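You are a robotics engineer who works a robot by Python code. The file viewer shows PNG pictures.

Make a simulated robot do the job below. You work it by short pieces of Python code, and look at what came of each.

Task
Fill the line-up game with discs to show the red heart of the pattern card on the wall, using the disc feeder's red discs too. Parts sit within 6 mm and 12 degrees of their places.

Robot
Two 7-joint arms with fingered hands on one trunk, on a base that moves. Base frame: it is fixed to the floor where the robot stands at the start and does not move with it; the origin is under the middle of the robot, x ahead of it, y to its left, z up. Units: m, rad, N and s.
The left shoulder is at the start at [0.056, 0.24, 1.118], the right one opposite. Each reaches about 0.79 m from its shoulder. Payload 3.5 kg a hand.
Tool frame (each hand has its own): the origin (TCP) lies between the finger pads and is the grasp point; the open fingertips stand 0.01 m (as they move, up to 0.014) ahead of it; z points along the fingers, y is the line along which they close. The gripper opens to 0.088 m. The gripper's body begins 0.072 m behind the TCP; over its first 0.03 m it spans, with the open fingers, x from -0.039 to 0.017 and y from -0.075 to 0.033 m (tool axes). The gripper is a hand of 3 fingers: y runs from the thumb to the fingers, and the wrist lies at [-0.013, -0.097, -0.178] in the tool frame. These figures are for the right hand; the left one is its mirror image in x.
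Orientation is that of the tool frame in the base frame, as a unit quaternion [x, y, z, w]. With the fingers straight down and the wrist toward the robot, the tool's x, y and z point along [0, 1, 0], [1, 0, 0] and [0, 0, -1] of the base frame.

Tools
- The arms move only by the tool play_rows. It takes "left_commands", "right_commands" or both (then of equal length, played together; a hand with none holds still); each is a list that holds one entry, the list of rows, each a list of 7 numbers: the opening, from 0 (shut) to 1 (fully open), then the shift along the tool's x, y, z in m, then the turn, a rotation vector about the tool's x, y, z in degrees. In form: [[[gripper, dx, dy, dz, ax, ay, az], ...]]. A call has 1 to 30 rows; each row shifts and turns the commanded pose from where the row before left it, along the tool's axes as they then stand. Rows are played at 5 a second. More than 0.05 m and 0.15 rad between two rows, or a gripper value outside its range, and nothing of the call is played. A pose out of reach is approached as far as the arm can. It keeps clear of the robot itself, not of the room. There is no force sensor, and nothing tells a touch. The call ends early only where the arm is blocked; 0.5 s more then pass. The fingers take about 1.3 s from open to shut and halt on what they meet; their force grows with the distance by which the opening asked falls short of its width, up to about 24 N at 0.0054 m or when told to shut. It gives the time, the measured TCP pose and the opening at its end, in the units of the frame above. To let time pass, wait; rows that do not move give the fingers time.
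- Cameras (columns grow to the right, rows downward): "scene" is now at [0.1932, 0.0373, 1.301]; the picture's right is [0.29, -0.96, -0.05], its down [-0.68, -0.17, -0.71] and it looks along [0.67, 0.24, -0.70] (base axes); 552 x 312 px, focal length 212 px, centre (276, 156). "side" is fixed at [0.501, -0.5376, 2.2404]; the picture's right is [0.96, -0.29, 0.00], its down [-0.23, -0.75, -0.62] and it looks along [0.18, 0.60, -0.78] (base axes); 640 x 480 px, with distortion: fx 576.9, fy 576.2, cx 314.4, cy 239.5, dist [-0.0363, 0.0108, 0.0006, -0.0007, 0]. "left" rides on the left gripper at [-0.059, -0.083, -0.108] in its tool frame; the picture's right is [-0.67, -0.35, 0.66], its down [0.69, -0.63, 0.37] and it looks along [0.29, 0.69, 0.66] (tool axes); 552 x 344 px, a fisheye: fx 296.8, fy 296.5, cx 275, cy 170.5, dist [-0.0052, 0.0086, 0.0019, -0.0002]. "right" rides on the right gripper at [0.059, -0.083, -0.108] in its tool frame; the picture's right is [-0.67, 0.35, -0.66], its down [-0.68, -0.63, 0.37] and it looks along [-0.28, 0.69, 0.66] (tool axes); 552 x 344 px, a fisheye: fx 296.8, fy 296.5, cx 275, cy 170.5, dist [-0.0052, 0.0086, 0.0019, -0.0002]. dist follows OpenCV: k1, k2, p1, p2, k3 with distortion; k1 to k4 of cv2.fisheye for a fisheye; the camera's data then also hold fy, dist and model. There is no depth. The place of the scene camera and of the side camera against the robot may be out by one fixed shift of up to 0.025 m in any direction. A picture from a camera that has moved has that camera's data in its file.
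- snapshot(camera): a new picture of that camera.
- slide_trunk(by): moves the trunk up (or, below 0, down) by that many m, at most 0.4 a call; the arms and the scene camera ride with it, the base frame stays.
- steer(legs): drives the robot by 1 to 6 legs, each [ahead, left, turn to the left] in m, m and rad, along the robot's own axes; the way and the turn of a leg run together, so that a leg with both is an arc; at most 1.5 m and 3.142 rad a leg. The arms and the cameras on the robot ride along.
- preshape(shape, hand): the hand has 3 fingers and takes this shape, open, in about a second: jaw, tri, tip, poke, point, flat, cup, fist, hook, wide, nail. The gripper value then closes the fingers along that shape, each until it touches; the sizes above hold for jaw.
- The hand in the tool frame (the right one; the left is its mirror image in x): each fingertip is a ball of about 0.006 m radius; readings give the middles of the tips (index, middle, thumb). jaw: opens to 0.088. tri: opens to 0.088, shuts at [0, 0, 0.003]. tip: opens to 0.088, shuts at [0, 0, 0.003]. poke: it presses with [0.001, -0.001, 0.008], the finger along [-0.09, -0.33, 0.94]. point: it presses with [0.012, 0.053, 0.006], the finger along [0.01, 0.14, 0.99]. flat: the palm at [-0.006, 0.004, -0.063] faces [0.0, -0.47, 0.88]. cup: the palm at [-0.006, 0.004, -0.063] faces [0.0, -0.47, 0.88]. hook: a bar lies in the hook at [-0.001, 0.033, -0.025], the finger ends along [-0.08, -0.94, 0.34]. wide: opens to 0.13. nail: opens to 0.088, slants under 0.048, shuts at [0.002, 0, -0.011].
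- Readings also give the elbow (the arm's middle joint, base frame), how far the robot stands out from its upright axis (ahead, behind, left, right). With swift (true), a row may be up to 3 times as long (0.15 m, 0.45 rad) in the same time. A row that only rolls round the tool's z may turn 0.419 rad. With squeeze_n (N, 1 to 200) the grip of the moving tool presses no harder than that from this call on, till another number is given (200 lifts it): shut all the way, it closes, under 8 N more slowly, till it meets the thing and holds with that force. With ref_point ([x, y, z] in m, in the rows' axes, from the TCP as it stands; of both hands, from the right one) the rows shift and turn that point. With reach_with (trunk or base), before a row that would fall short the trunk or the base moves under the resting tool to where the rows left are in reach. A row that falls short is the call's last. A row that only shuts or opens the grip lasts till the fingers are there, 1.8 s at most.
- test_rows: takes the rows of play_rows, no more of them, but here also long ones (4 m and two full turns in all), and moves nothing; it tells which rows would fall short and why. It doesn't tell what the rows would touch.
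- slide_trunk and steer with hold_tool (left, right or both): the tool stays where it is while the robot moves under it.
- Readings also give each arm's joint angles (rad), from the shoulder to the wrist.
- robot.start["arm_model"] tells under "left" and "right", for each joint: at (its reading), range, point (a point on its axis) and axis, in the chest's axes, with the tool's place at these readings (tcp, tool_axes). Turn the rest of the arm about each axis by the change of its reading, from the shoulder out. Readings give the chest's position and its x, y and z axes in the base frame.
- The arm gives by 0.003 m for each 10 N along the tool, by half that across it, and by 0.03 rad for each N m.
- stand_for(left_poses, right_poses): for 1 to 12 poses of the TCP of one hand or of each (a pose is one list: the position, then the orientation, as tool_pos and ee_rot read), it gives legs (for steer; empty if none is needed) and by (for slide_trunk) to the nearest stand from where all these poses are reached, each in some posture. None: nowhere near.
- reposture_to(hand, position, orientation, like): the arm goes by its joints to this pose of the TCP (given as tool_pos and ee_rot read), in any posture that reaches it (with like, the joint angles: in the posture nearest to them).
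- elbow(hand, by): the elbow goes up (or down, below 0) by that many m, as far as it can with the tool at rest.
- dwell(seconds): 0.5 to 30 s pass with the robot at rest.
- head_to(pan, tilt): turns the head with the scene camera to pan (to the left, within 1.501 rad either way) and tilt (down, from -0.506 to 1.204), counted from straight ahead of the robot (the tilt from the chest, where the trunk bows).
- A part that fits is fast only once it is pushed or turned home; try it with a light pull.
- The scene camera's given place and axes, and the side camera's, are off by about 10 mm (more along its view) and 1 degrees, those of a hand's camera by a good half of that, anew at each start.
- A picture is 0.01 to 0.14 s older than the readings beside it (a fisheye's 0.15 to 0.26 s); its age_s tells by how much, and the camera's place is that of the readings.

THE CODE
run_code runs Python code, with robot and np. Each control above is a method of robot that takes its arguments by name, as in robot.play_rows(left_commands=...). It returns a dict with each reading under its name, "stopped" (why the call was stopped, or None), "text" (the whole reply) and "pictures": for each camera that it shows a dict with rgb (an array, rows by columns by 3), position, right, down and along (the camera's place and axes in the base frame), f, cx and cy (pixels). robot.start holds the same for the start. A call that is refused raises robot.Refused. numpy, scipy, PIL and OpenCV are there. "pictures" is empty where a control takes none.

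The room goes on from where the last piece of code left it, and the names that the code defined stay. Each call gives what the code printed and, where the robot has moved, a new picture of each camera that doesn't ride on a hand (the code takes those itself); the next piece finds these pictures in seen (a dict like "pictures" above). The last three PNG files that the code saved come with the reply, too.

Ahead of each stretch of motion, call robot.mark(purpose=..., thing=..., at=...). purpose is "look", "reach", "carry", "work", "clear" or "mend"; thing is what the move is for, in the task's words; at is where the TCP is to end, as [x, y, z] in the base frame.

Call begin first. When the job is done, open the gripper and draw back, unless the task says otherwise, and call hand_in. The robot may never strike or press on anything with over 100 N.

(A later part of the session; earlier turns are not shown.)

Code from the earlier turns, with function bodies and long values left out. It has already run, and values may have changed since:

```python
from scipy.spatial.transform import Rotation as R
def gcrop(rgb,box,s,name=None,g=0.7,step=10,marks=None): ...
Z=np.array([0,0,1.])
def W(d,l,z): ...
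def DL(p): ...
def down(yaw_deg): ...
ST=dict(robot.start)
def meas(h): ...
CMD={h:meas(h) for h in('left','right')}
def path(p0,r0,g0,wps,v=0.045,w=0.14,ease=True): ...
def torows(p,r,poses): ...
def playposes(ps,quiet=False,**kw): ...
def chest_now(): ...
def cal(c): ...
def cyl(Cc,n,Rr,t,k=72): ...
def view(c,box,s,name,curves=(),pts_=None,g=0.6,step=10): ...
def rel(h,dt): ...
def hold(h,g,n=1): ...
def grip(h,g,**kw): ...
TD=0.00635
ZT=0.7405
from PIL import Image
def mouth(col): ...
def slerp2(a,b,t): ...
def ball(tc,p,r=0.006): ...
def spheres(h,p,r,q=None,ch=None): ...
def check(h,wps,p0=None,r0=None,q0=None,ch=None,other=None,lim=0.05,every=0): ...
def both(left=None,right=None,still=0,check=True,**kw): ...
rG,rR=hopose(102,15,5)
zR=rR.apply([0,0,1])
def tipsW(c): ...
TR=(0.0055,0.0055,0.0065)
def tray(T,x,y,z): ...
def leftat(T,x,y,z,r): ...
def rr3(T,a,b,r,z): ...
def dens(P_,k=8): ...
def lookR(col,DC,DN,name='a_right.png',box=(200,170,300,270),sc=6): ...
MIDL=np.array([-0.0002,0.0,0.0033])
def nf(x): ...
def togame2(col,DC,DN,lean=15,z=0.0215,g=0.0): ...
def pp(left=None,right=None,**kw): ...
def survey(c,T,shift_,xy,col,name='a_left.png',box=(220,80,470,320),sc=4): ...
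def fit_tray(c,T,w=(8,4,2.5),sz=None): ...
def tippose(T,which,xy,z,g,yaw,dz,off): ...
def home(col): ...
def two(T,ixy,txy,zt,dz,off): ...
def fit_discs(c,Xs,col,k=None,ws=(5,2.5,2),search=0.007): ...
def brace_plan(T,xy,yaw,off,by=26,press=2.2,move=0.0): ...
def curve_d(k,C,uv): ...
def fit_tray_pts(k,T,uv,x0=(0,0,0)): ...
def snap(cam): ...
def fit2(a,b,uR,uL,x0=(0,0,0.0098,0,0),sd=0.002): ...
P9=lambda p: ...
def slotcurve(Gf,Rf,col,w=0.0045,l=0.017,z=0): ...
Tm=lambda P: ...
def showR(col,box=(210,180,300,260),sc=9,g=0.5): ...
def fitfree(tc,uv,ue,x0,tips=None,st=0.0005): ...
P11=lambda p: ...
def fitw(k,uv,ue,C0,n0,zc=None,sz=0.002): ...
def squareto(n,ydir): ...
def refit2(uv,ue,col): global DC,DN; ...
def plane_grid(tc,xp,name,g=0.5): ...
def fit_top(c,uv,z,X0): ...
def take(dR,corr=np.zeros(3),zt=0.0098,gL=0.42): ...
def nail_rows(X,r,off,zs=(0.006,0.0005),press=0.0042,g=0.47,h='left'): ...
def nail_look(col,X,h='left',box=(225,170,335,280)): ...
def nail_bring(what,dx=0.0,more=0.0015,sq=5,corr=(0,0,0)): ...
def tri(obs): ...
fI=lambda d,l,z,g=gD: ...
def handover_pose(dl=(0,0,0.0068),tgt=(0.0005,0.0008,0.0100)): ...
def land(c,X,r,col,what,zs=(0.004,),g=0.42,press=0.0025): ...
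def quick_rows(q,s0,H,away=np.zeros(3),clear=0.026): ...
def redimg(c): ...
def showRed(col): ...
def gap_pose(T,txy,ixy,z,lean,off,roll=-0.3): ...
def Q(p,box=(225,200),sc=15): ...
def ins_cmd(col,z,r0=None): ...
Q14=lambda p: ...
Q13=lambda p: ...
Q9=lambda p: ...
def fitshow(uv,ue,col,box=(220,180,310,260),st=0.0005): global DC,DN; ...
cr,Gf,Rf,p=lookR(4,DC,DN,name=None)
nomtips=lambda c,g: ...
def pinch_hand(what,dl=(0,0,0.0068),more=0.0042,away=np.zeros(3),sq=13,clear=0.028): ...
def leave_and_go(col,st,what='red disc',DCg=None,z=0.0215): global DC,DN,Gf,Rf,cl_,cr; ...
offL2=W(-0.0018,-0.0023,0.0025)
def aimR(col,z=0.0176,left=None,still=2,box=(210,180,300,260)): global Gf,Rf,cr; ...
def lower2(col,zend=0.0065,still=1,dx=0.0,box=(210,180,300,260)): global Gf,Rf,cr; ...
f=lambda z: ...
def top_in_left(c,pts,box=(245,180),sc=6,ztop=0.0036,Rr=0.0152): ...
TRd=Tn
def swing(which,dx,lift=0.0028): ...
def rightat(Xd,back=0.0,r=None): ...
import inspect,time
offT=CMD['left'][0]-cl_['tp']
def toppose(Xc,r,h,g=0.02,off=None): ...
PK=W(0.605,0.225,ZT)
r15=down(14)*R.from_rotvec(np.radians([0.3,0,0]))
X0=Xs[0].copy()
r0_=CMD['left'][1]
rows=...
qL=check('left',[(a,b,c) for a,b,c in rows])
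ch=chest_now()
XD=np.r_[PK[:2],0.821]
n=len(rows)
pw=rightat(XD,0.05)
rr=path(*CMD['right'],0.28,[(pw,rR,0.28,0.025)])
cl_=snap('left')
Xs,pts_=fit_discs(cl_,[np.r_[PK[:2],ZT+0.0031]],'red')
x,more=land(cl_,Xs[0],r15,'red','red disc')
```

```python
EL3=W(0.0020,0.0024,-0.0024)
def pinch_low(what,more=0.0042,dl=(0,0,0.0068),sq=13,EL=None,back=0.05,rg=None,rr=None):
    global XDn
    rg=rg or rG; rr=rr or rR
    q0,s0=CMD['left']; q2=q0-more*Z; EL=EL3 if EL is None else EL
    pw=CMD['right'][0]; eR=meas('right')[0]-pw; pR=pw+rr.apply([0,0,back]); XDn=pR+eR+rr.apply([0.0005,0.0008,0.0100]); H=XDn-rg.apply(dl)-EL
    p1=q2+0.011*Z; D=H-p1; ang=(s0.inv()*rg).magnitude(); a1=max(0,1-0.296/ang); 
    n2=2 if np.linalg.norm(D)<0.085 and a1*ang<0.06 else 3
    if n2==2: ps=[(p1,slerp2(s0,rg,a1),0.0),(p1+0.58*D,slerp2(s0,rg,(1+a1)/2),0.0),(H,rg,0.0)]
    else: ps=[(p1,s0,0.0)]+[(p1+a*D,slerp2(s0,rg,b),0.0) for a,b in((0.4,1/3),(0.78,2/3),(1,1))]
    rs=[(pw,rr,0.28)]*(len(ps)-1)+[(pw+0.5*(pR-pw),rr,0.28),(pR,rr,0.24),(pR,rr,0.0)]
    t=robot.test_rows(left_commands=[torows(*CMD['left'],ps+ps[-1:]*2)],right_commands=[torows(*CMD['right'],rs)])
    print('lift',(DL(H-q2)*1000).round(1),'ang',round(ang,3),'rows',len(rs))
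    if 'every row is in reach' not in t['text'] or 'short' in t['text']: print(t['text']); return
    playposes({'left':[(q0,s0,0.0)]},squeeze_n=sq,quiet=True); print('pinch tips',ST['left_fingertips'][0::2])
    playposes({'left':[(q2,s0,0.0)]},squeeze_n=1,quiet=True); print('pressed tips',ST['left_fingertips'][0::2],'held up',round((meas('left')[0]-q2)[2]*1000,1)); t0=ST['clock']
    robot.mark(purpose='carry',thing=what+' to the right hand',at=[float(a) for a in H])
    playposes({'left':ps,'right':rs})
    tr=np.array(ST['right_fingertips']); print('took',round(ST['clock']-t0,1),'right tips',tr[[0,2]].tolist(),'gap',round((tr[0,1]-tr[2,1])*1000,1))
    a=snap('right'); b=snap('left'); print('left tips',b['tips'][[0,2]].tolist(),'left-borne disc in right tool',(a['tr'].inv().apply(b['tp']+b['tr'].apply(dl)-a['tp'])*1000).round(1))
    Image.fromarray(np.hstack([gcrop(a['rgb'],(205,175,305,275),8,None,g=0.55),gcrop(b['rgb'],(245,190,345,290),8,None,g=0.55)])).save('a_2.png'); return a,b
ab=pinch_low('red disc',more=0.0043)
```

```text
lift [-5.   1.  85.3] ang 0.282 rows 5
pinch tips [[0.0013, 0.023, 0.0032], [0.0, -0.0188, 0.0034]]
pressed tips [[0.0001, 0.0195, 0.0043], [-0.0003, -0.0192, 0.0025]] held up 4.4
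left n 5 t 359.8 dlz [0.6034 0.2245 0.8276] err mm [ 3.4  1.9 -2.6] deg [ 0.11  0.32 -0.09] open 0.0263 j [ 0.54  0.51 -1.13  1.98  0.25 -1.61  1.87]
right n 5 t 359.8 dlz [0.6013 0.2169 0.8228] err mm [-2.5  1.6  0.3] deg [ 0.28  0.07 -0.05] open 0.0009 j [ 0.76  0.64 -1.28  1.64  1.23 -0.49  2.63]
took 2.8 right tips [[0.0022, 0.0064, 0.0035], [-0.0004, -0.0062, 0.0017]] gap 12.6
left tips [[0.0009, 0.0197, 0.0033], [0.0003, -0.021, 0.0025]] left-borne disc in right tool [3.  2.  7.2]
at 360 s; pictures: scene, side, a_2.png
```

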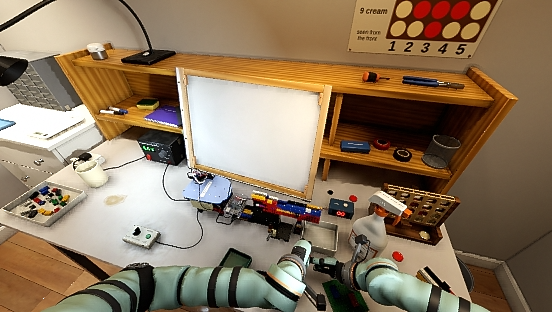

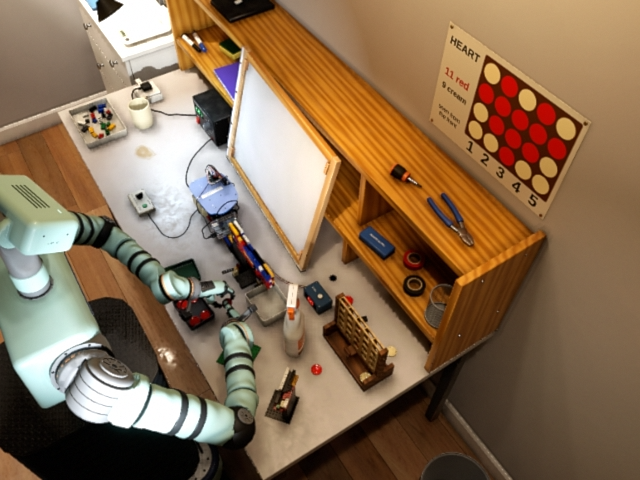

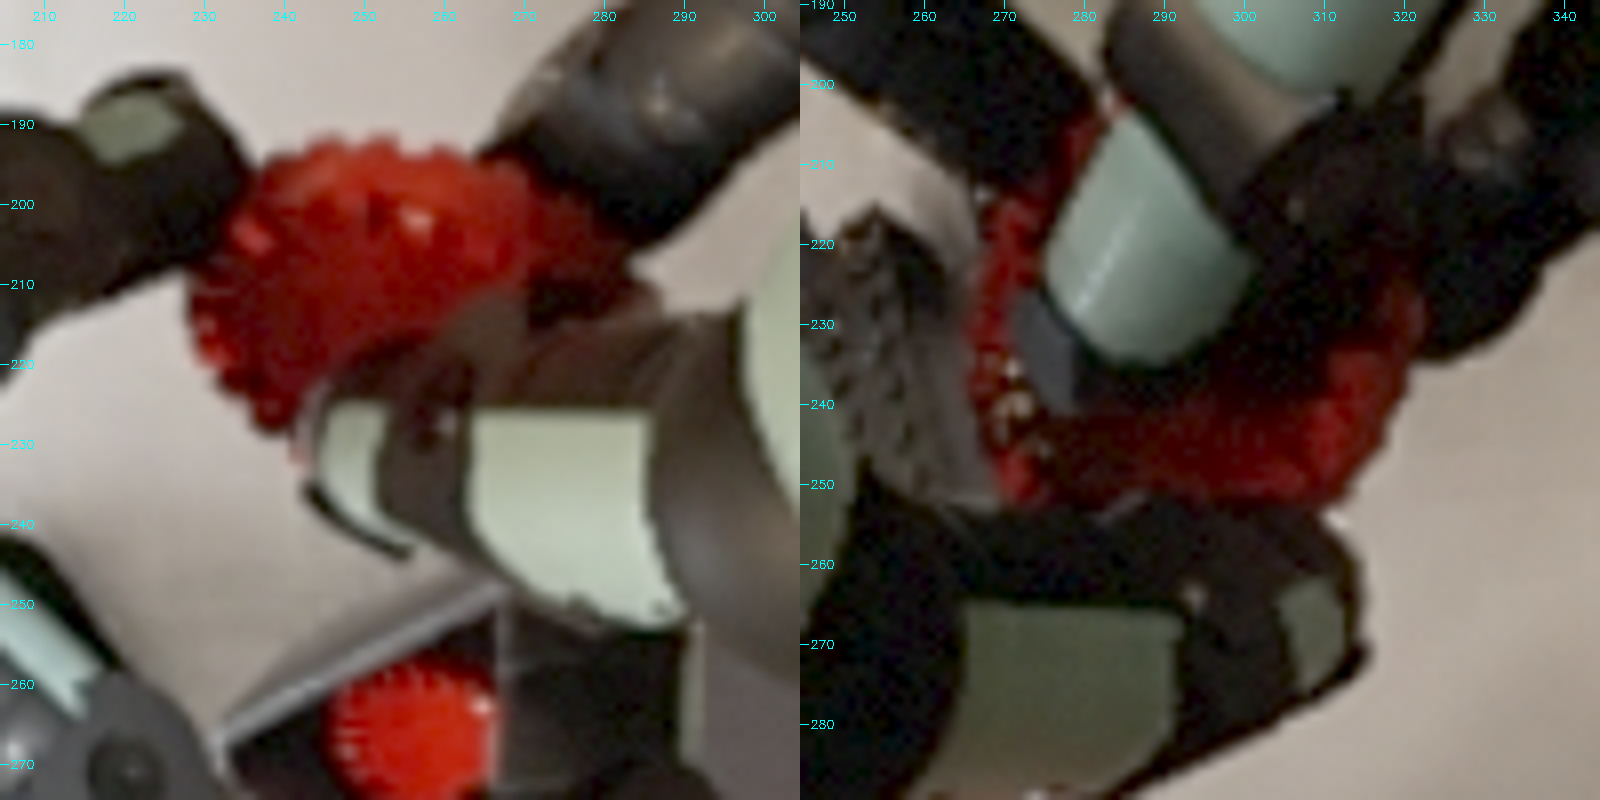

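```python
P8R=lambda p:np.array(p,float)/8+[205,175]-0.5
P8L=lambda p:(np.array(p,float)-[800,0])/8+[245,190]-0.5
x=fit2(*ab,P8R([(188,290),(195,350),(225,400),(270,432),(245,185),(290,152),(340,138),(400,140),(450,150),(655,295)]),P8L([(1100,105),(1060,150),(992,215),(970,310),(968,390),(985,480),(1345,490),(1390,420),(1420,330)]),x0=(0.002,0,0.008,0,0))
```

```text
in right tool [0.9 0.2 3.8] [-0.01  1.    0.01] hand offset [0.5 0.3 1. ] in left tool [-3.2 -1.3  4.2] [ 0.01 -0.01  1.  ] [-0.   0.3  0.2 -1.3  0.  -0.3 -0.   0.   0.1 -0.1  0.1 -1.1  1.2 -0.2 -0.4  0.7 -0.3 -0.1  0.5  0.1  0.1  0.2 -0.   0. ]
at 360 s; pictures: a_2.png
```

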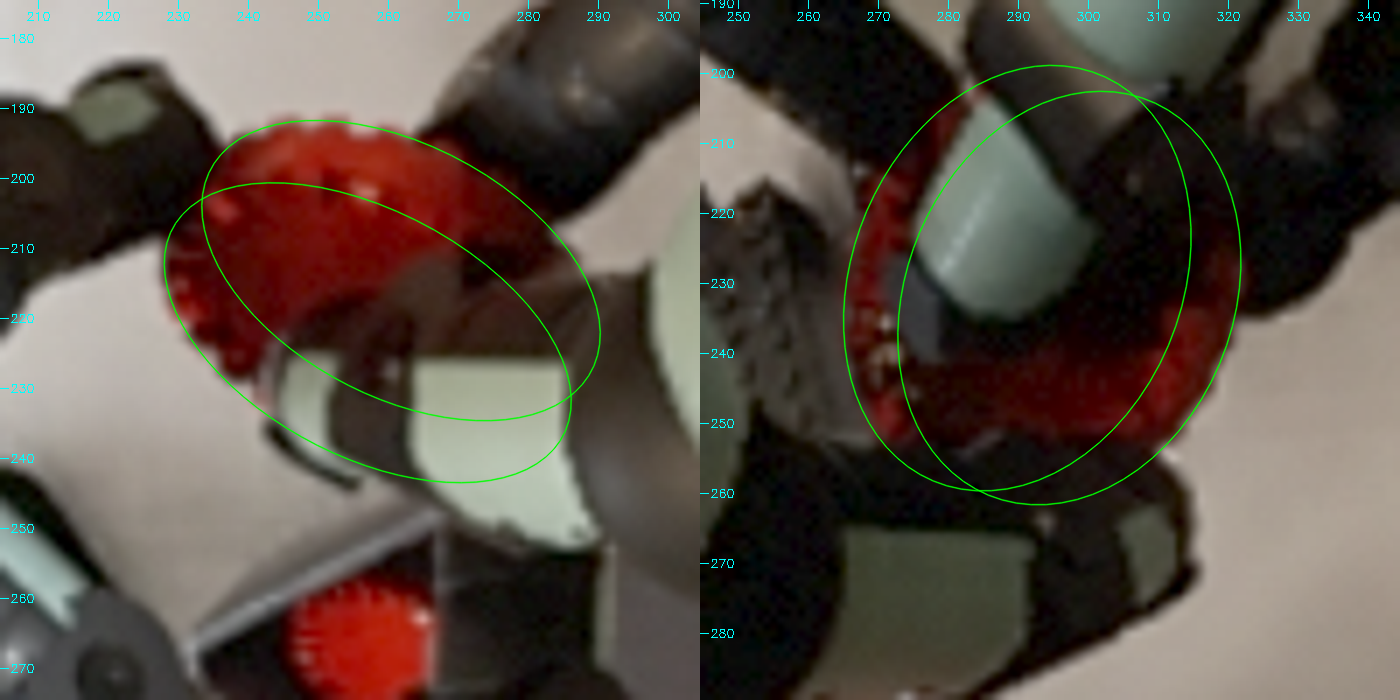

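```python
p0,r0=CMD['left']; p1=p0+r0.apply([-0.0040,-0.0005,0.0008])
robot.mark(purpose='mend',thing='red disc: gripped too deep, grip it nearer the edge',at=[float(a) for a in rel('right',[0,0,-0.007])])
playposes({'left':[(p0,r0,0.40),(p1,r0,0.40),(p1,r0,0.40),(p1,r0,0.0)]},squeeze_n=10)
a=snap('right'); b=snap('left'); print(b['tips'][[0,2]].tolist(),a['tips'][[0,2]].tolist())
C=a['tp']+a['tr'].apply(x[:3])+x[5:8]; print('disc in left tool',(b['tr'].inv().apply(C-b['tp'])*1000).round(1))
Image.fromarray(np.hstack([gcrop(a['rgb'],(205,175,305,275),7,None,g=0.55),gcrop(b['rgb'],(245,190,345,290),7,None,g=0.55)])).save('a_2.png')
```

```text
left n 4 t 362.5 dlz [0.6021 0.2207 0.8274] err mm [ 2.7  2.2 -2.2] deg [ 0.11  0.32 -0.09] open 0.0229 j [ 0.54  0.5  -1.13  1.97  0.24 -1.62  1.87]
[[-0.0003, 0.0184, 0.0037], [0.0001, -0.0162, 0.0021]] [[0.0032, 0.0067, 0.0045], [-0.0004, -0.0062, 0.0017]]
disc in left tool [ 0.5 -0.7  4.4]
at 362 s; pictures: scene, side, a_2.png
```

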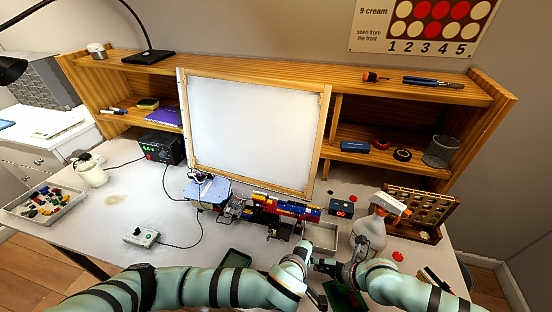

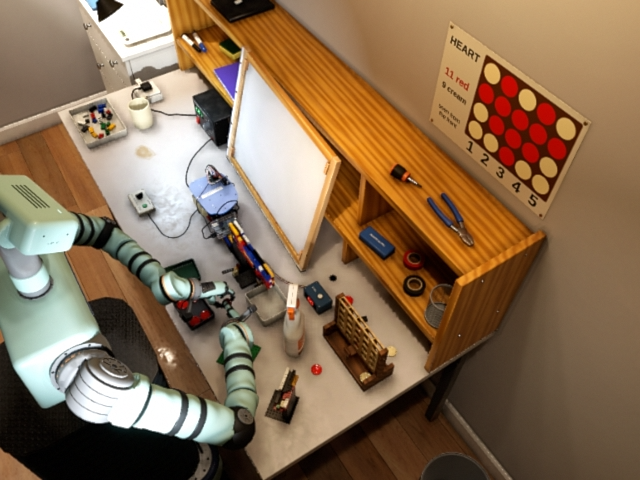

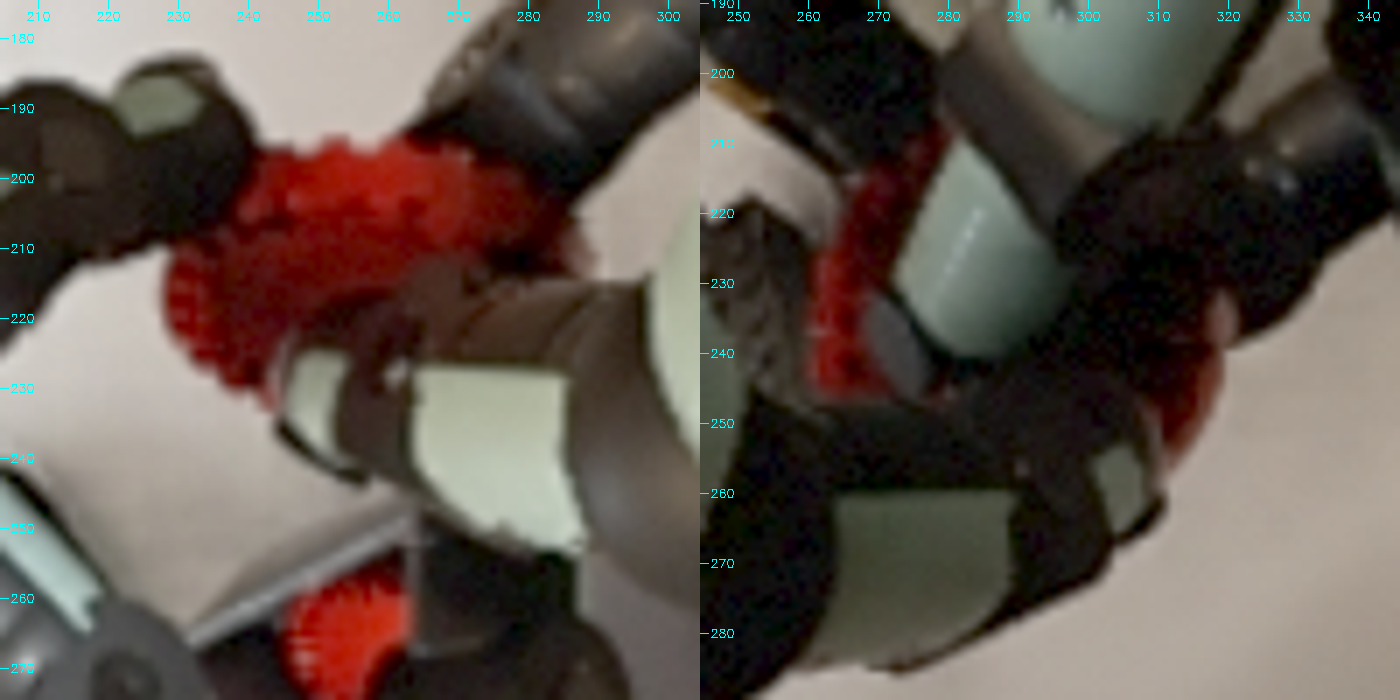

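```python
P7R=lambda p:np.array(p,float)/7+[205,175]-0.5
P7L=lambda p:(np.array(p,float)-[700,0])/7+[245,190]-0.5
x2=fit2(a,b,P7R([(165,270),(166,310),(185,350),(225,382),(265,405),(290,147),(340,138),(400,139),(470,153),(560,195),(595,245)]),P7L([(935,122),(870,185),(825,235),(808,300),(808,380),(1222,365),(1205,420),(1172,462)]),x0=(0.001,0,0.004,0.2,0))
C=a['tp']+a['tr'].apply(x2[:3])+x2[5:8]; n_=a['tr'].apply(nf(x2))
for t in(0,2):
    v=tipsW(b)[t]-C; print('left tip',t,'below mid-plane',round(v@n_*1000,1),'radius',round(np.linalg.norm(v-(v@n_)*n_)*1000,1))
kR=cal(a); kL=cal(b); cv=lambda k,o:[ball(k,tipsW(c)[t],TR[t]) for c in(a,b) for t in(0,2)]+list(cyl(C-o,n_,0.0156,0.0062))
Image.fromarray(np.hstack([view(kR,(205,165,305,275),7,None,curves=cv(kR,x2[5:8]),g=0.5),view(kL,(245,180,345,290),7,None,curves=cv(kL,0),g=0.45)])).save('a_2.png')
```

```text
in right tool [0.6 2.4 5. ] [0.31 0.95 0.1 ] hand offset [1.  0.1 0.5] in left tool [ 1.4 -0.7  7.2] [0.1  0.31 0.94] [ 0.6 -0.2 -0.2 -0.2  0.2 -0.5 -0.1  0.1  0.   0.3 -0.2  0.4 -1.6 -0.  -0.1  0.5  0.   0.2 -0.5  0.3  0.   0.1  0.3  0.1]
left tip 0 below mid-plane 2.5 radius 19.3
left tip 2 below mid-plane -9.8 radius 13.2
at 362 s; pictures: a_2.png
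```

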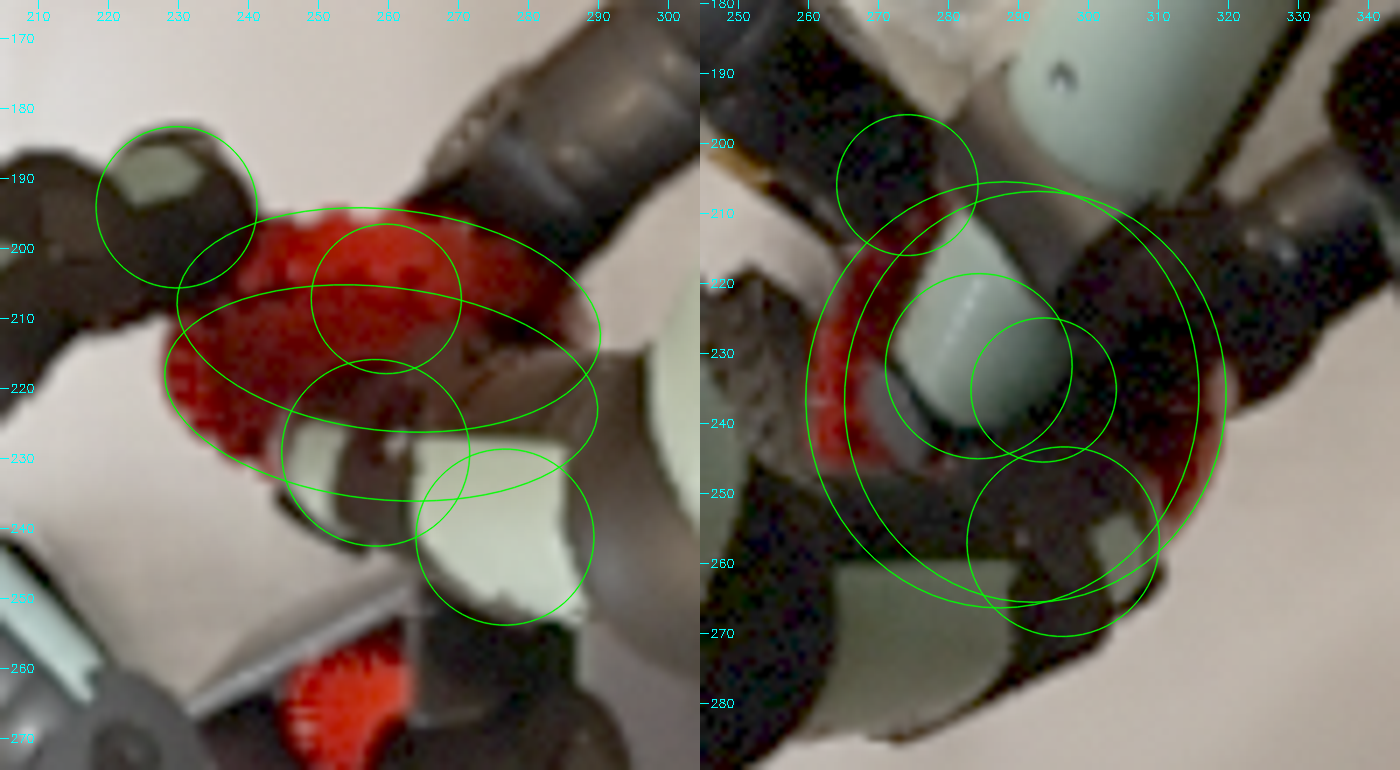

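```python
p0,r0=CMD['left']
playposes({'left':[(p0,r0,0.40),(p0,r0,0.40),(p0,r0,0.40)]},squeeze_n=3)
a=snap('right'); b=snap('left'); print(b['tips'][[0,2]].tolist(),a['tips'][[0,2]].tolist())
Image.fromarray(np.hstack([gcrop(a['rgb'],(205,175,305,275),7,None,g=0.55),gcrop(b['rgb'],(245,190,345,290),7,None,g=0.55)])).save('a_2.png')
```

```text
left n 3 t 364.0 dlz [0.6022 0.2193 0.8276] err mm [ 2.7  0.7 -2. ] deg [ 0.11  0.32 -0.09] open 0.0353 j [ 0.54  0.5  -1.13  1.97  0.24 -1.61  1.87]
[[-0.0006, 0.0243, 0.0043], [-0.0009, -0.0245, 0.0026]] [[0.0032, 0.0067, 0.0045], [0.0034, -0.0067, 0.003]]
at 364 s; pictures: scene, side, a_2.png
```

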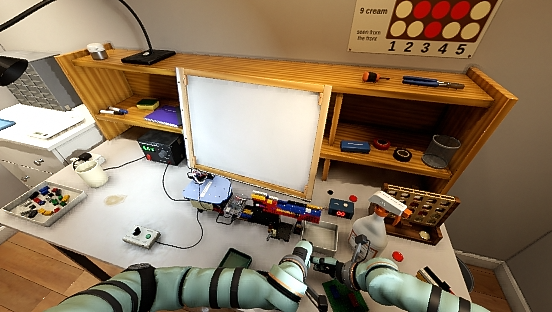

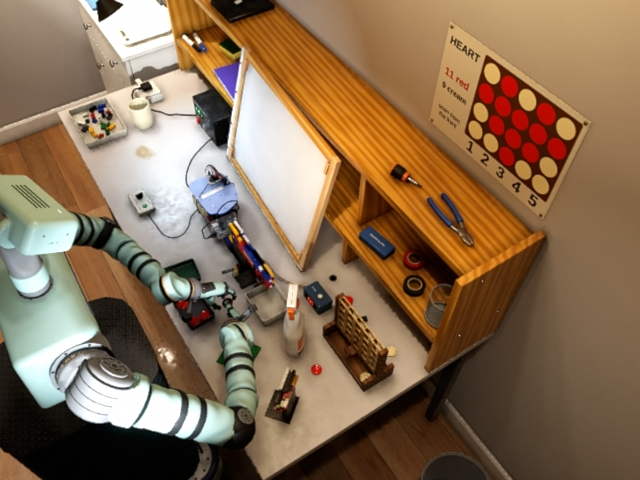

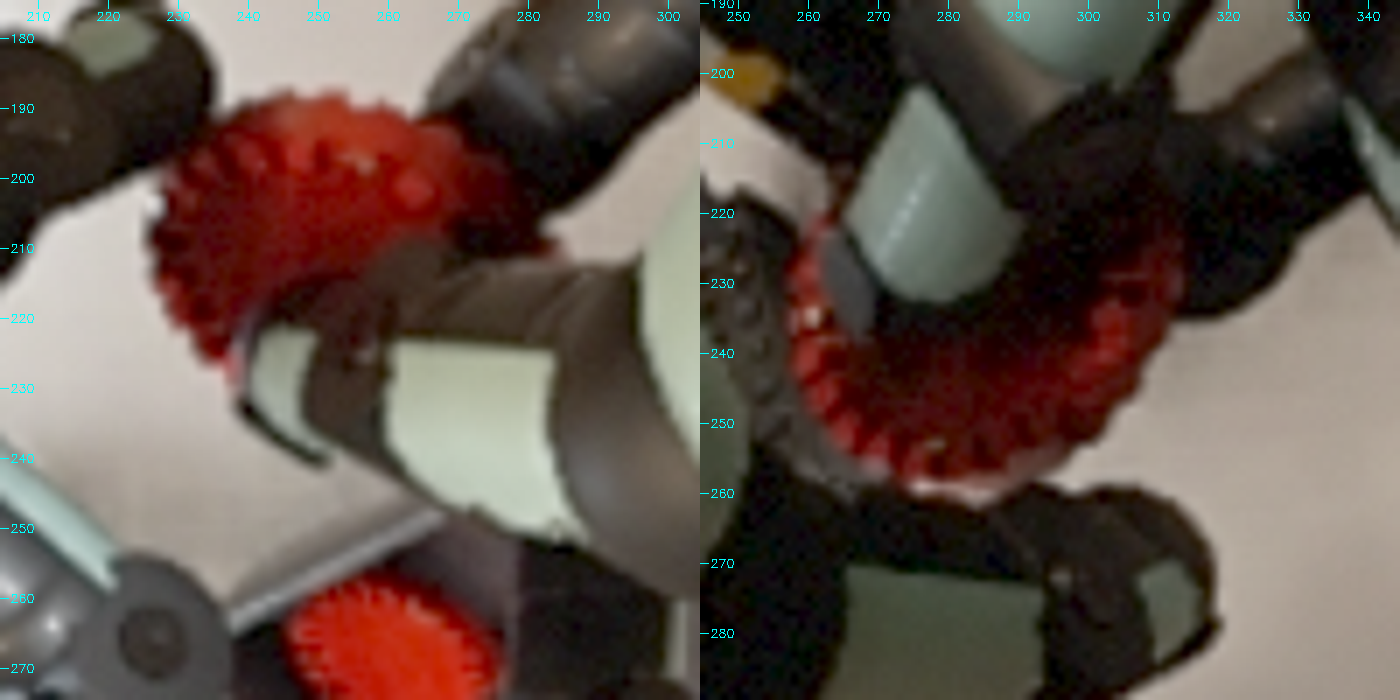

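```python
x3=fit2(a,b,P7R([(147,240),(155,290),(180,335),(215,368),(165,180),(215,130),(260,100),(320,93),(380,103),(440,120),(560,245)]),P7L([(815,215),(792,270),(790,340),(800,410),(850,462),(930,490),(1010,487),(1090,447),(1140,385),(1180,290),(1180,235)]),x0=(0.002,0,0.005,0.0,0))
C=a['tp']+a['tr'].apply(x3[:3])+x3[5:8]; n_=a['tr'].apply(nf(x3))
for t in(0,2):
    v=tipsW(b)[t]-C; print('left tip',t,'below mid-plane',round(v@n_*1000,1),'radius',round(np.linalg.norm(v-(v@n_)*n_)*1000,1))
kR=cal(a); kL=cal(b)
Image.fromarray(np.hstack([view(kR,(205,165,305,275),7,None,curves=cv(kR,x3[5:8]),g=0.5),view(kL,(245,180,345,290),7,None,curves=cv(kL,0),g=0.45)])).save('a_2.png')
```

```text
in right tool [ 3.  -0.1  3.3] [-0.08  1.    0.05] hand offset [-0.6 -1.5  2.1] in left tool [-0.3  0.9  2.1] [ 0.05 -0.07  1.  ] [ 0.1  0.2 -0.1 -1.   0.7 -0.6 -0.3 -0.2 -0.1  1.  -0.5 -0.2  0.4 -0.2  0.8  0.3 -0.2 -0.7  0.1  0.   0.6  0.  -0.1 -0.4  0.5 -0.1  0. ]
left tip 0 below mid-plane 0.5 radius 23.5
left tip 2 below mid-plane 2.2 radius 25.4
at 364 s; pictures: a_2.png
```

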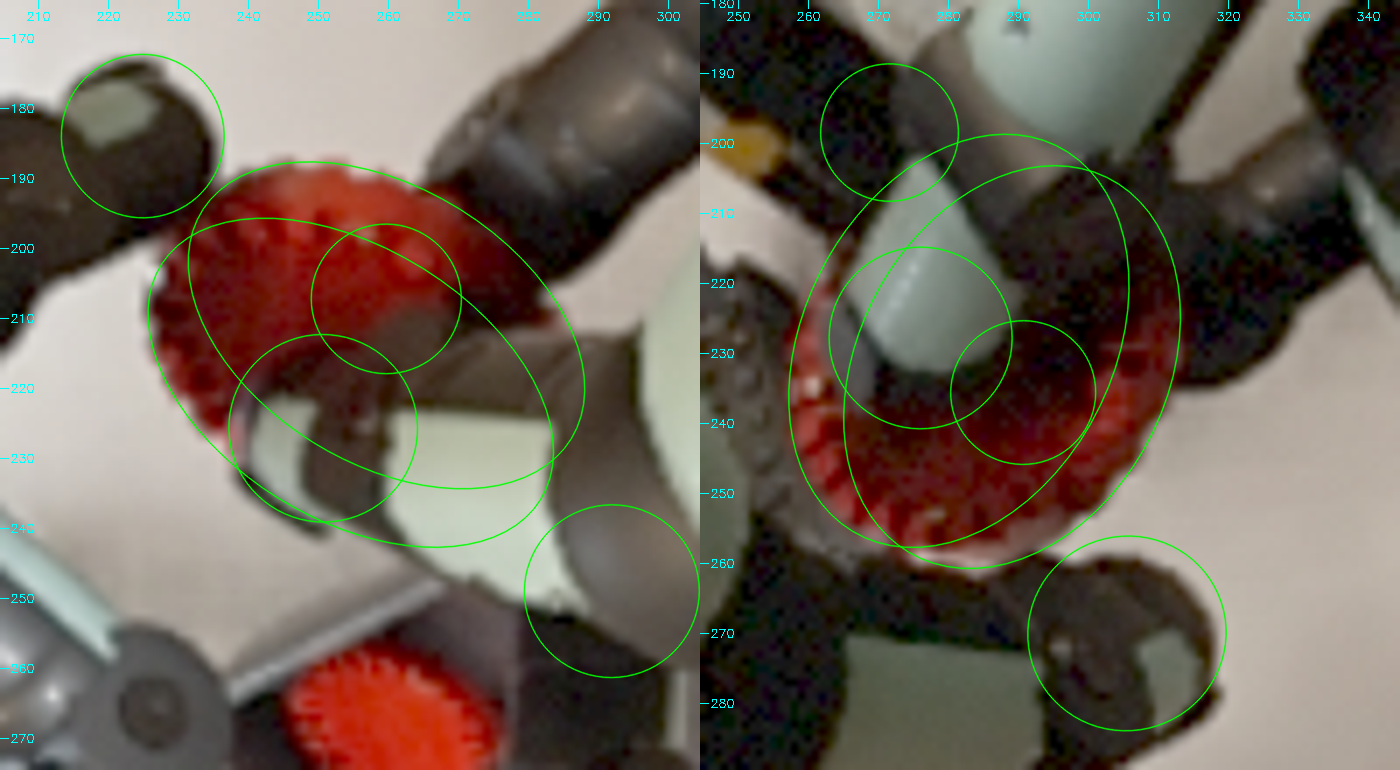

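```python
p0,r0=CMD['left']; p1=p0+r0.apply([-0.0003,0.0012,0.0018])
playposes({'left':[(p1,r0,0.40),(p1,r0,0.0)]},squeeze_n=3)
a=snap('right'); b=snap('left'); print(b['tips'][[0,2]].tolist(),a['tips'][[0,2]].tolist())
Image.fromarray(np.hstack([gcrop(a['rgb'],(205,175,305,275),7,None,g=0.55),gcrop(b['rgb'],(245,190,345,290),7,None,g=0.55)])).save('a_2.png')
```

```text
left n 2 t 365.3 dlz [0.6023 0.2204 0.8252] err mm [ 1.2  2.4 -3. ] deg [ 0.11  0.32 -0.09] open 0.0278 j [ 0.54  0.5  -1.14  1.96  0.24 -1.61  1.87]
[[0.0, 0.0203, 0.0044], [0.0004, -0.0205, 0.0024]] [[0.0032, 0.0067, 0.0045], [0.0034, -0.0067, 0.003]]
at 365 s; pictures: scene, side, a_2.png
```

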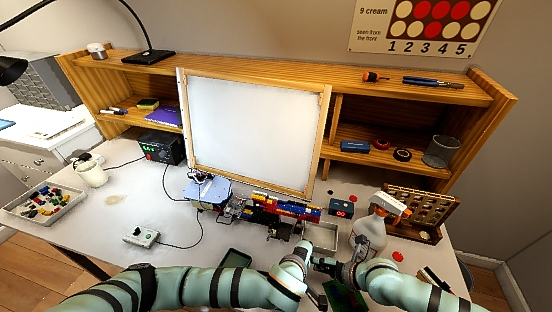

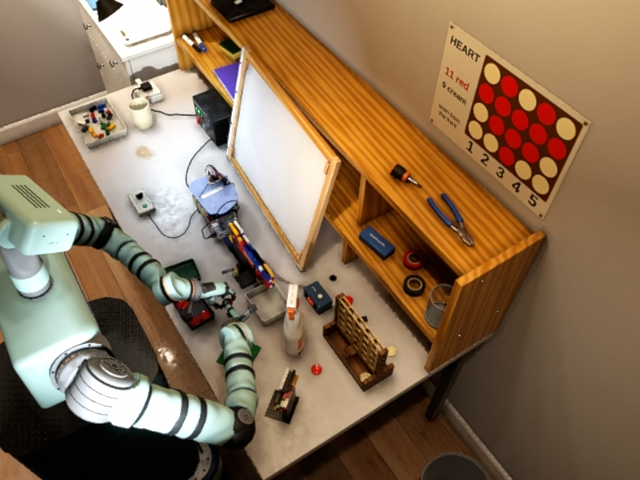

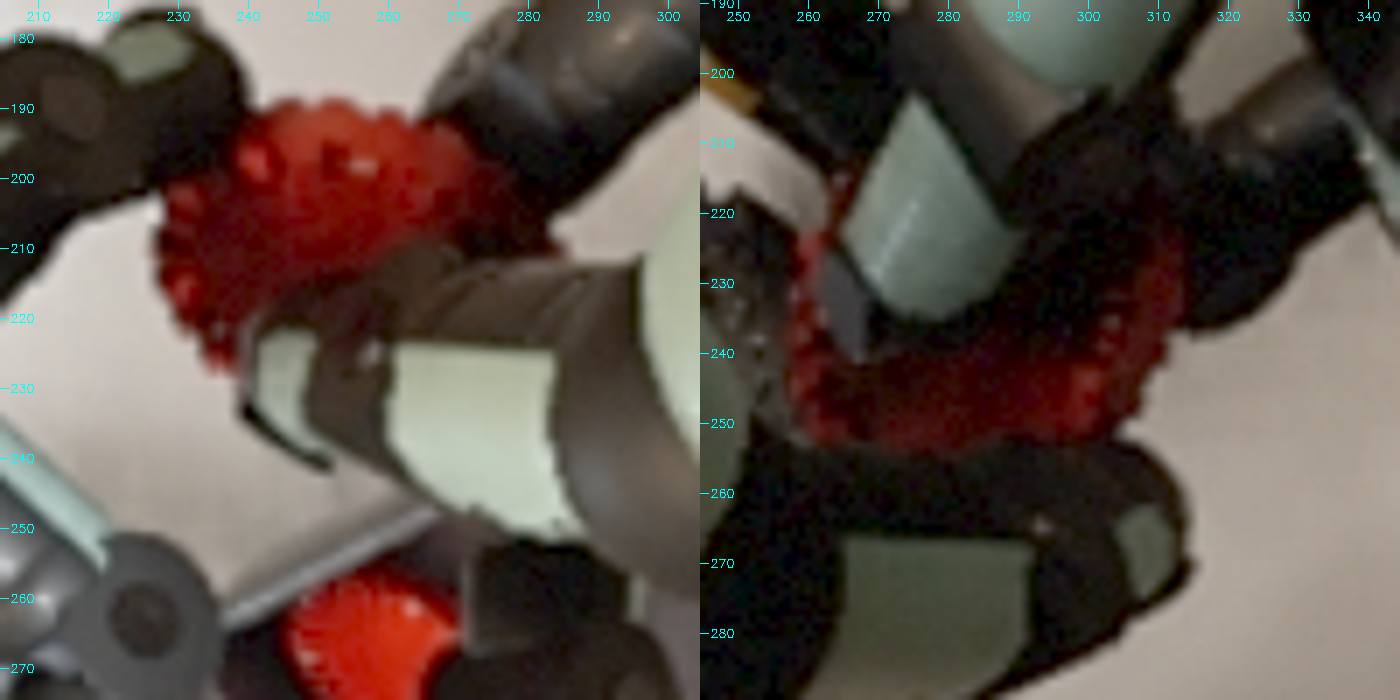

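```python
p0=CMD['right'][0]; p1=rel('right',[0.0024,0,-0.0072])
playposes({'right':[(p0,rR,0.14),(p1,rR,0.14),(p1,rR,0.14),(p1,rR,0.0)]},squeeze_n=6)
a=snap('right'); b=snap('left'); print(b['tips'][[0,2]].tolist(),a['tips'][[0,2]].tolist())
Image.fromarray(np.hstack([gcrop(a['rgb'],(205,175,305,275),7,None,g=0.55),gcrop(b['rgb'],(245,190,345,290),7,None,g=0.55)])).save('a_2.png')
s=snap('scene'); Image.fromarray(b['rgb']).resize((1104,688),Image.BICUBIC).save('a_left.png')
```

```text
right n 4 t 368.2 dlz [0.605  0.209  0.8243] err mm [-0.7  0.9  0.6] deg [ 0.36  0.09 -0.05] open 0.0026 j [ 0.77  0.67 -1.28  1.65  1.26 -0.48  2.6 ]
[[0.0008, 0.0186, 0.003], [-0.001, -0.0226, 0.0019]] [[0.0009, 0.0081, 0.003], [0.0007, -0.007, 0.0023]]
at 368 s; pictures: scene, side, a_2.png, a_left.png
```

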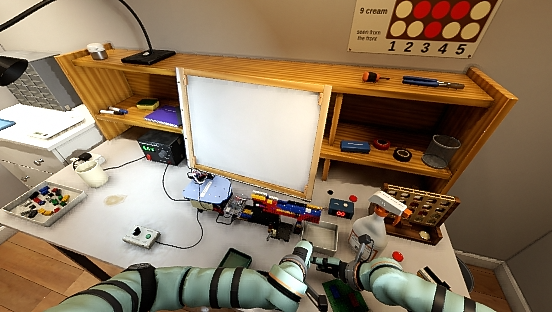

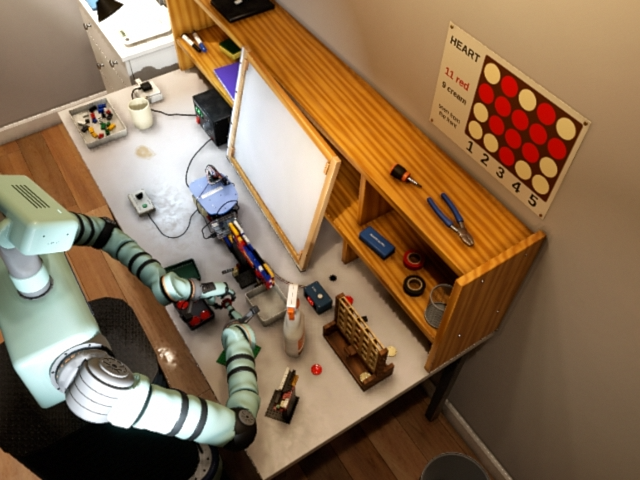

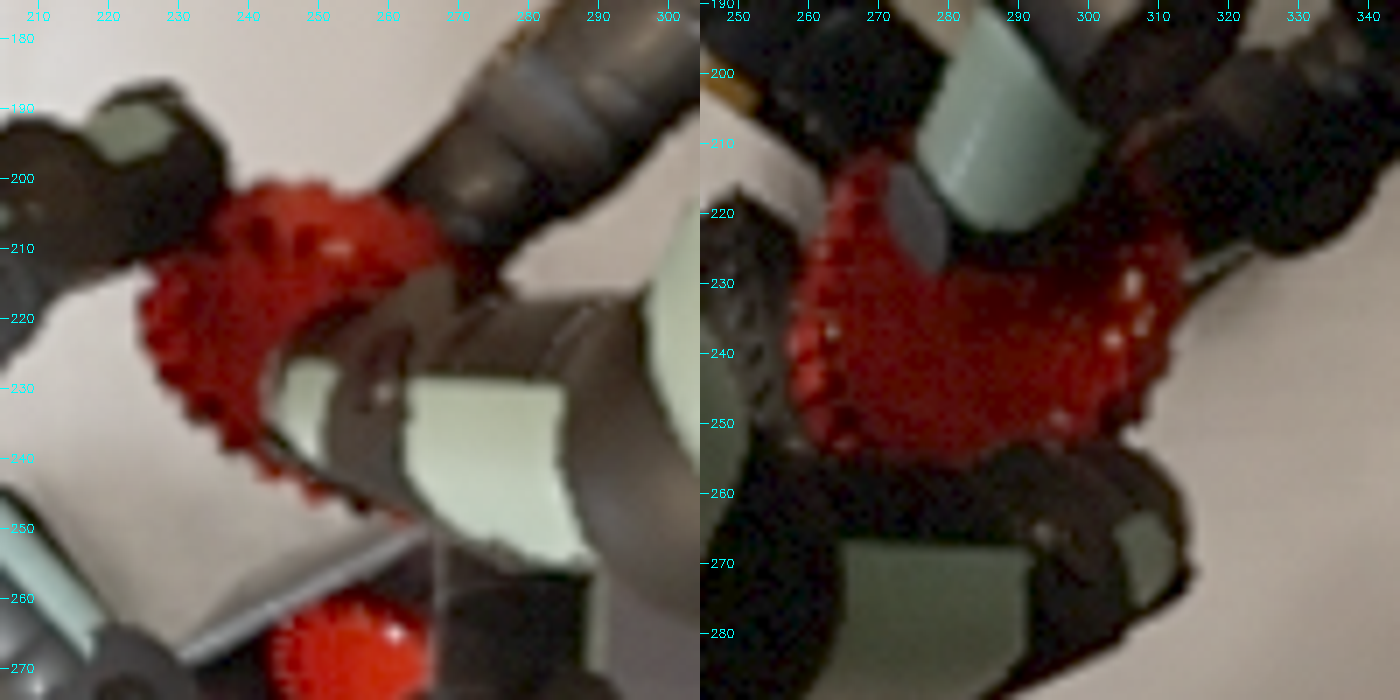

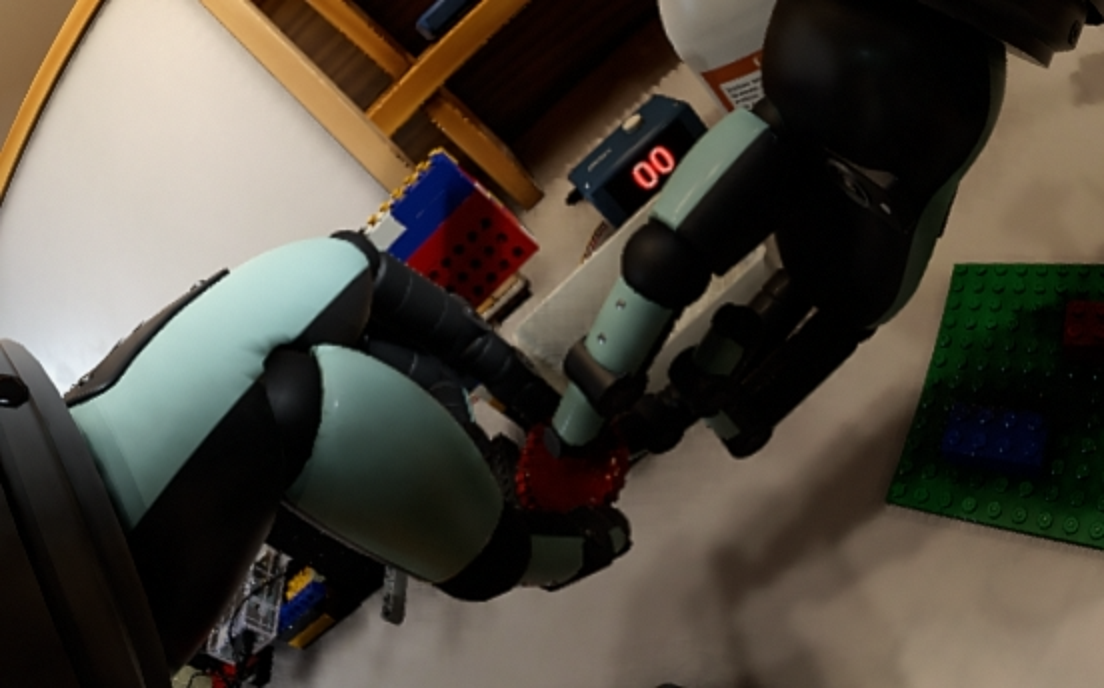

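```python
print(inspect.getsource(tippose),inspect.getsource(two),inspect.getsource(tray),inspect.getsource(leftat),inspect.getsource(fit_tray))
print(DL(TRd[0]),np.degrees(np.arctan2(TRd[1][1],TRd[1][0])))
DC=np.array([0.0005,0.0,0.0105]); DN=nf([0,0,0,0.03,0.07])
def togame3(col,DC,DN,z=0.0215):
    w=togame2(col,DC,DN,z=z); p0=CMD['right'][0]
    return [(p0-0.04*zR+0.004*Z,rR,0.0)]+([(W(0.565,0.15,0.875),slerp2(rR,w[1][1],0.2),0.0)] if DL(p0)[1]>0.25 else [])+w[1:]
q=check('right',togame3(1,DC,DN))
offR=offL2.copy()
st,rws,end=brace_plan(TRd,(37,17.5),-150,offR); print(DL(st[0]),end)
pL,rL_=CMD['left']; wl=[(pL+0.03*zR+0.002*Z,rL_,0.46),(st[0]+0.045*Z,slerp2(rL_,st[1],0.8),st[2]),(st[0],st[1],st[2],0.03)]
qL=check('left',wl)
print(robot.test_rows(left_commands=[torows(*CMD['left'],path(*CMD['left'],0.4,wl)+rws)])['text'])
view(cal(s) if False else s,(230,250,330,312),10,'a_scene.png',curves=[dens(rr3(TRd,59,41.9,7.5,20))],g=0.6)
```

```text
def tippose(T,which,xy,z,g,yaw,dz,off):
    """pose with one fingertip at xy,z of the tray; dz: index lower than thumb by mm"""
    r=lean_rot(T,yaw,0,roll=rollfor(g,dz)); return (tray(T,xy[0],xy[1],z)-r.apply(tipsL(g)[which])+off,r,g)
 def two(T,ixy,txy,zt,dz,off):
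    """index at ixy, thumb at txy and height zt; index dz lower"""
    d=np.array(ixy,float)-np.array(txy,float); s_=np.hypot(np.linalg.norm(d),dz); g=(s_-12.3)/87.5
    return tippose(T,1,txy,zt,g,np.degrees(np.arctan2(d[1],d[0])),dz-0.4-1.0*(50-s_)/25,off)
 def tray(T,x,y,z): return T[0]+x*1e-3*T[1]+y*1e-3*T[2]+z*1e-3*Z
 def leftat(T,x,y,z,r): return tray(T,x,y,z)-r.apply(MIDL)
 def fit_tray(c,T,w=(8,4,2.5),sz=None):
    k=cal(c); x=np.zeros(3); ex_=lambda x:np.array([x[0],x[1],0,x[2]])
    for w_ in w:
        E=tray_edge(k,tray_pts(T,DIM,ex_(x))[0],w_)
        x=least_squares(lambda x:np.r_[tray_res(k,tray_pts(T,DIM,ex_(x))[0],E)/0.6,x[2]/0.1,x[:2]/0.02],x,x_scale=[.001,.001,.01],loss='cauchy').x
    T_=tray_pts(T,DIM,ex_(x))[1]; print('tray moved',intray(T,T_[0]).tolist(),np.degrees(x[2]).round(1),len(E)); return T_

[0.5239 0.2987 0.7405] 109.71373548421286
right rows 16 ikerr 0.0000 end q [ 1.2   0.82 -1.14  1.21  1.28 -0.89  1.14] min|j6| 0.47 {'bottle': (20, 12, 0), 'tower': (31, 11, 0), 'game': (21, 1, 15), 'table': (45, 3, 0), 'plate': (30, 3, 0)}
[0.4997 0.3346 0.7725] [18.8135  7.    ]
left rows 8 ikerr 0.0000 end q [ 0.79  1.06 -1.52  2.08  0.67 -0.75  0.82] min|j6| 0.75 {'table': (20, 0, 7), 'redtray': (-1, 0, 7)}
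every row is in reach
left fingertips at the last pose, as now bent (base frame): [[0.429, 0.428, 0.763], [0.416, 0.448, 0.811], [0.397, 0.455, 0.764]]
at 368 s; pictures: scene, side, a_scene.png
```

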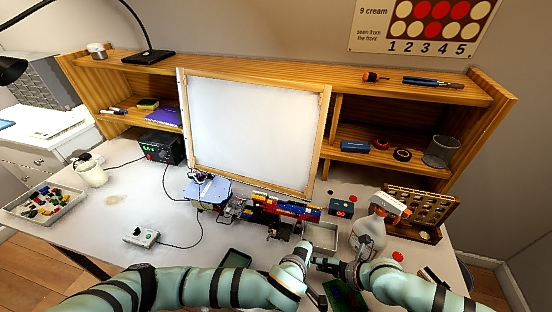

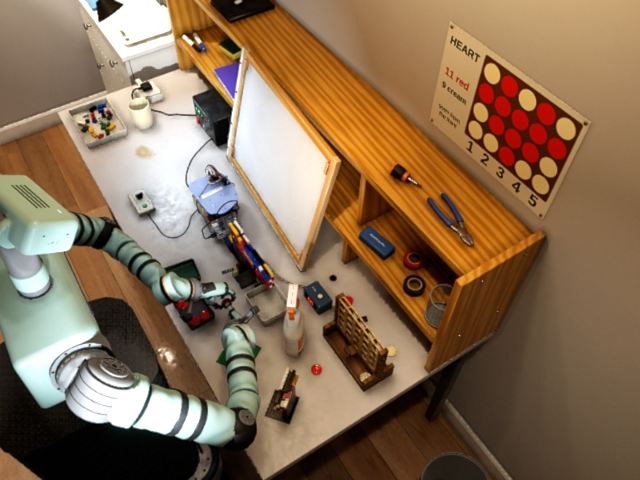

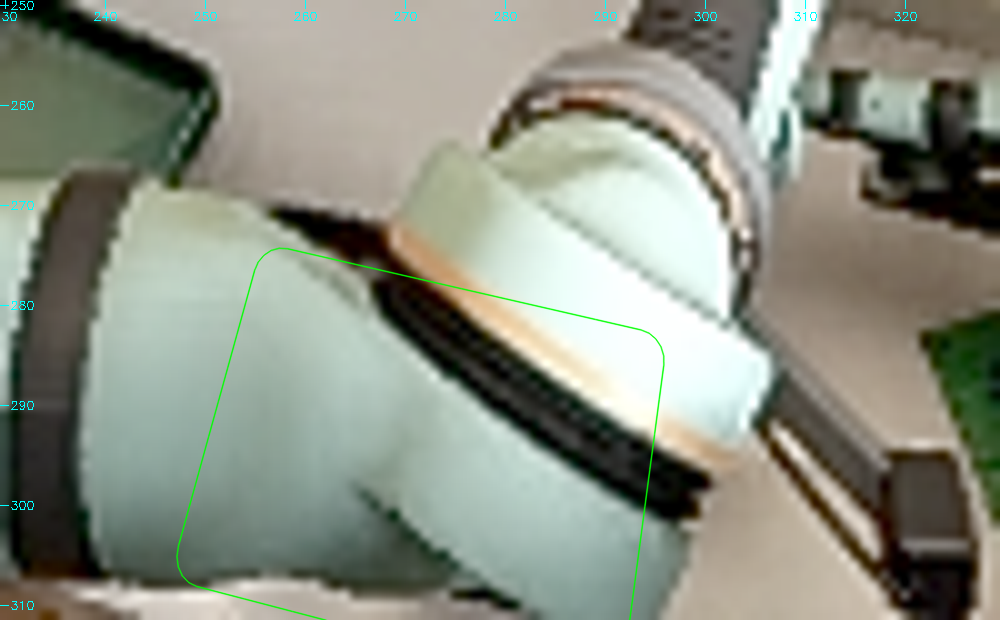

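```python
def leave_go(col,st,what='red disc',DCg=None,z=0.0215,wl=None):
    global cr,Gf,Rf,DC,DN,cl_
    grip('left',0.46,quiet=True,squeeze_n=10)
    DC=np.array([0.0005,0.0,0.0105]) if DCg is None else np.array(DCg); DN=nf([0,0,0,0.03,0.07])
    robot.mark(purpose='carry',thing='%s to column %d'%(what,col),at=[float(a) for a in mouth(col)+0.03*Z])
    pL,rL_=CMD['left']
    if wl is None and st is not None: wl=[(pL+0.03*zR+0.002*Z,rL_,0.46),(st[0]+0.04*Z,slerp2(rL_,st[1],0.8),st[2]),(st[0],st[1],st[2],0.03)]
    both(left=wl,right=togame3(col,DC,DN,z=z),still=2,squeeze_n=6)
    cr,Gf,Rf,p=lookR(col,DC,DN,name=None); showR(col,g=0.45); print(cr['tips'][[0,2]].tolist()); cl_=snap('left')
st,rws,end=brace_plan(TRd,(37,17.5),-150,offR,by=38)
leave_go(1,(st[0]+0.008*Z,st[1],st[2]))
TRd,Xs=survey(cl_,TRd,(0,0),[(37,17.5),(36,-18),(-36,-20),(-35.6,16.5)],'red',box=(200,40,480,340),sc=3.4)
```

```text
left n 18 t 373.1 dlz [0.5014 0.3368 0.7792] err mm [ 1.8  2.2 -1.3] deg [-0.12  0.18 -0.04] open 0.0062 j [ 0.88  1.08 -1.61  2.12  0.62 -0.73  0.92]
right n 18 t 373.1 dlz [ 0.8547 -0.0118  0.956 ] err mm [-0.5  0.4  1. ] deg [ 0.07  0.2  -0.12] open 0.004 j [ 1.28  0.87 -1.29  1.24  1.31 -0.8   1.19]
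game fit: off mm [-0.6  0.5 -1.7] rot deg [ 0.04  0.   -0.03] n 291 rms 0.32
disc vs mouth mm [-0.4 -0.1 24.2] yaw,tilt deg [ 0.2 -0. ]
tips in game [[7.2, -2.0, 32.0], [-7.9, -1.7, 31.7]]
[[0.0009, 0.0081, 0.003], [0.0007, -0.007, 0.0023]]
tray moved [[-1.7, 0.7, 0.0]] -0.0 85
discs [[37.8, 16.0], [37.1, -26.4], [-38.1, -18.5], [-36.0, 16.6]] [33, 8, 56, 52] index, thumb [[33.2, 14.9, 33.6], [49.8, 23.7, 38.2]] tray at [0.5234 0.297  0.7405] 109.7
at 373 s; pictures: scene, side, a_right.png, a_left.png
```

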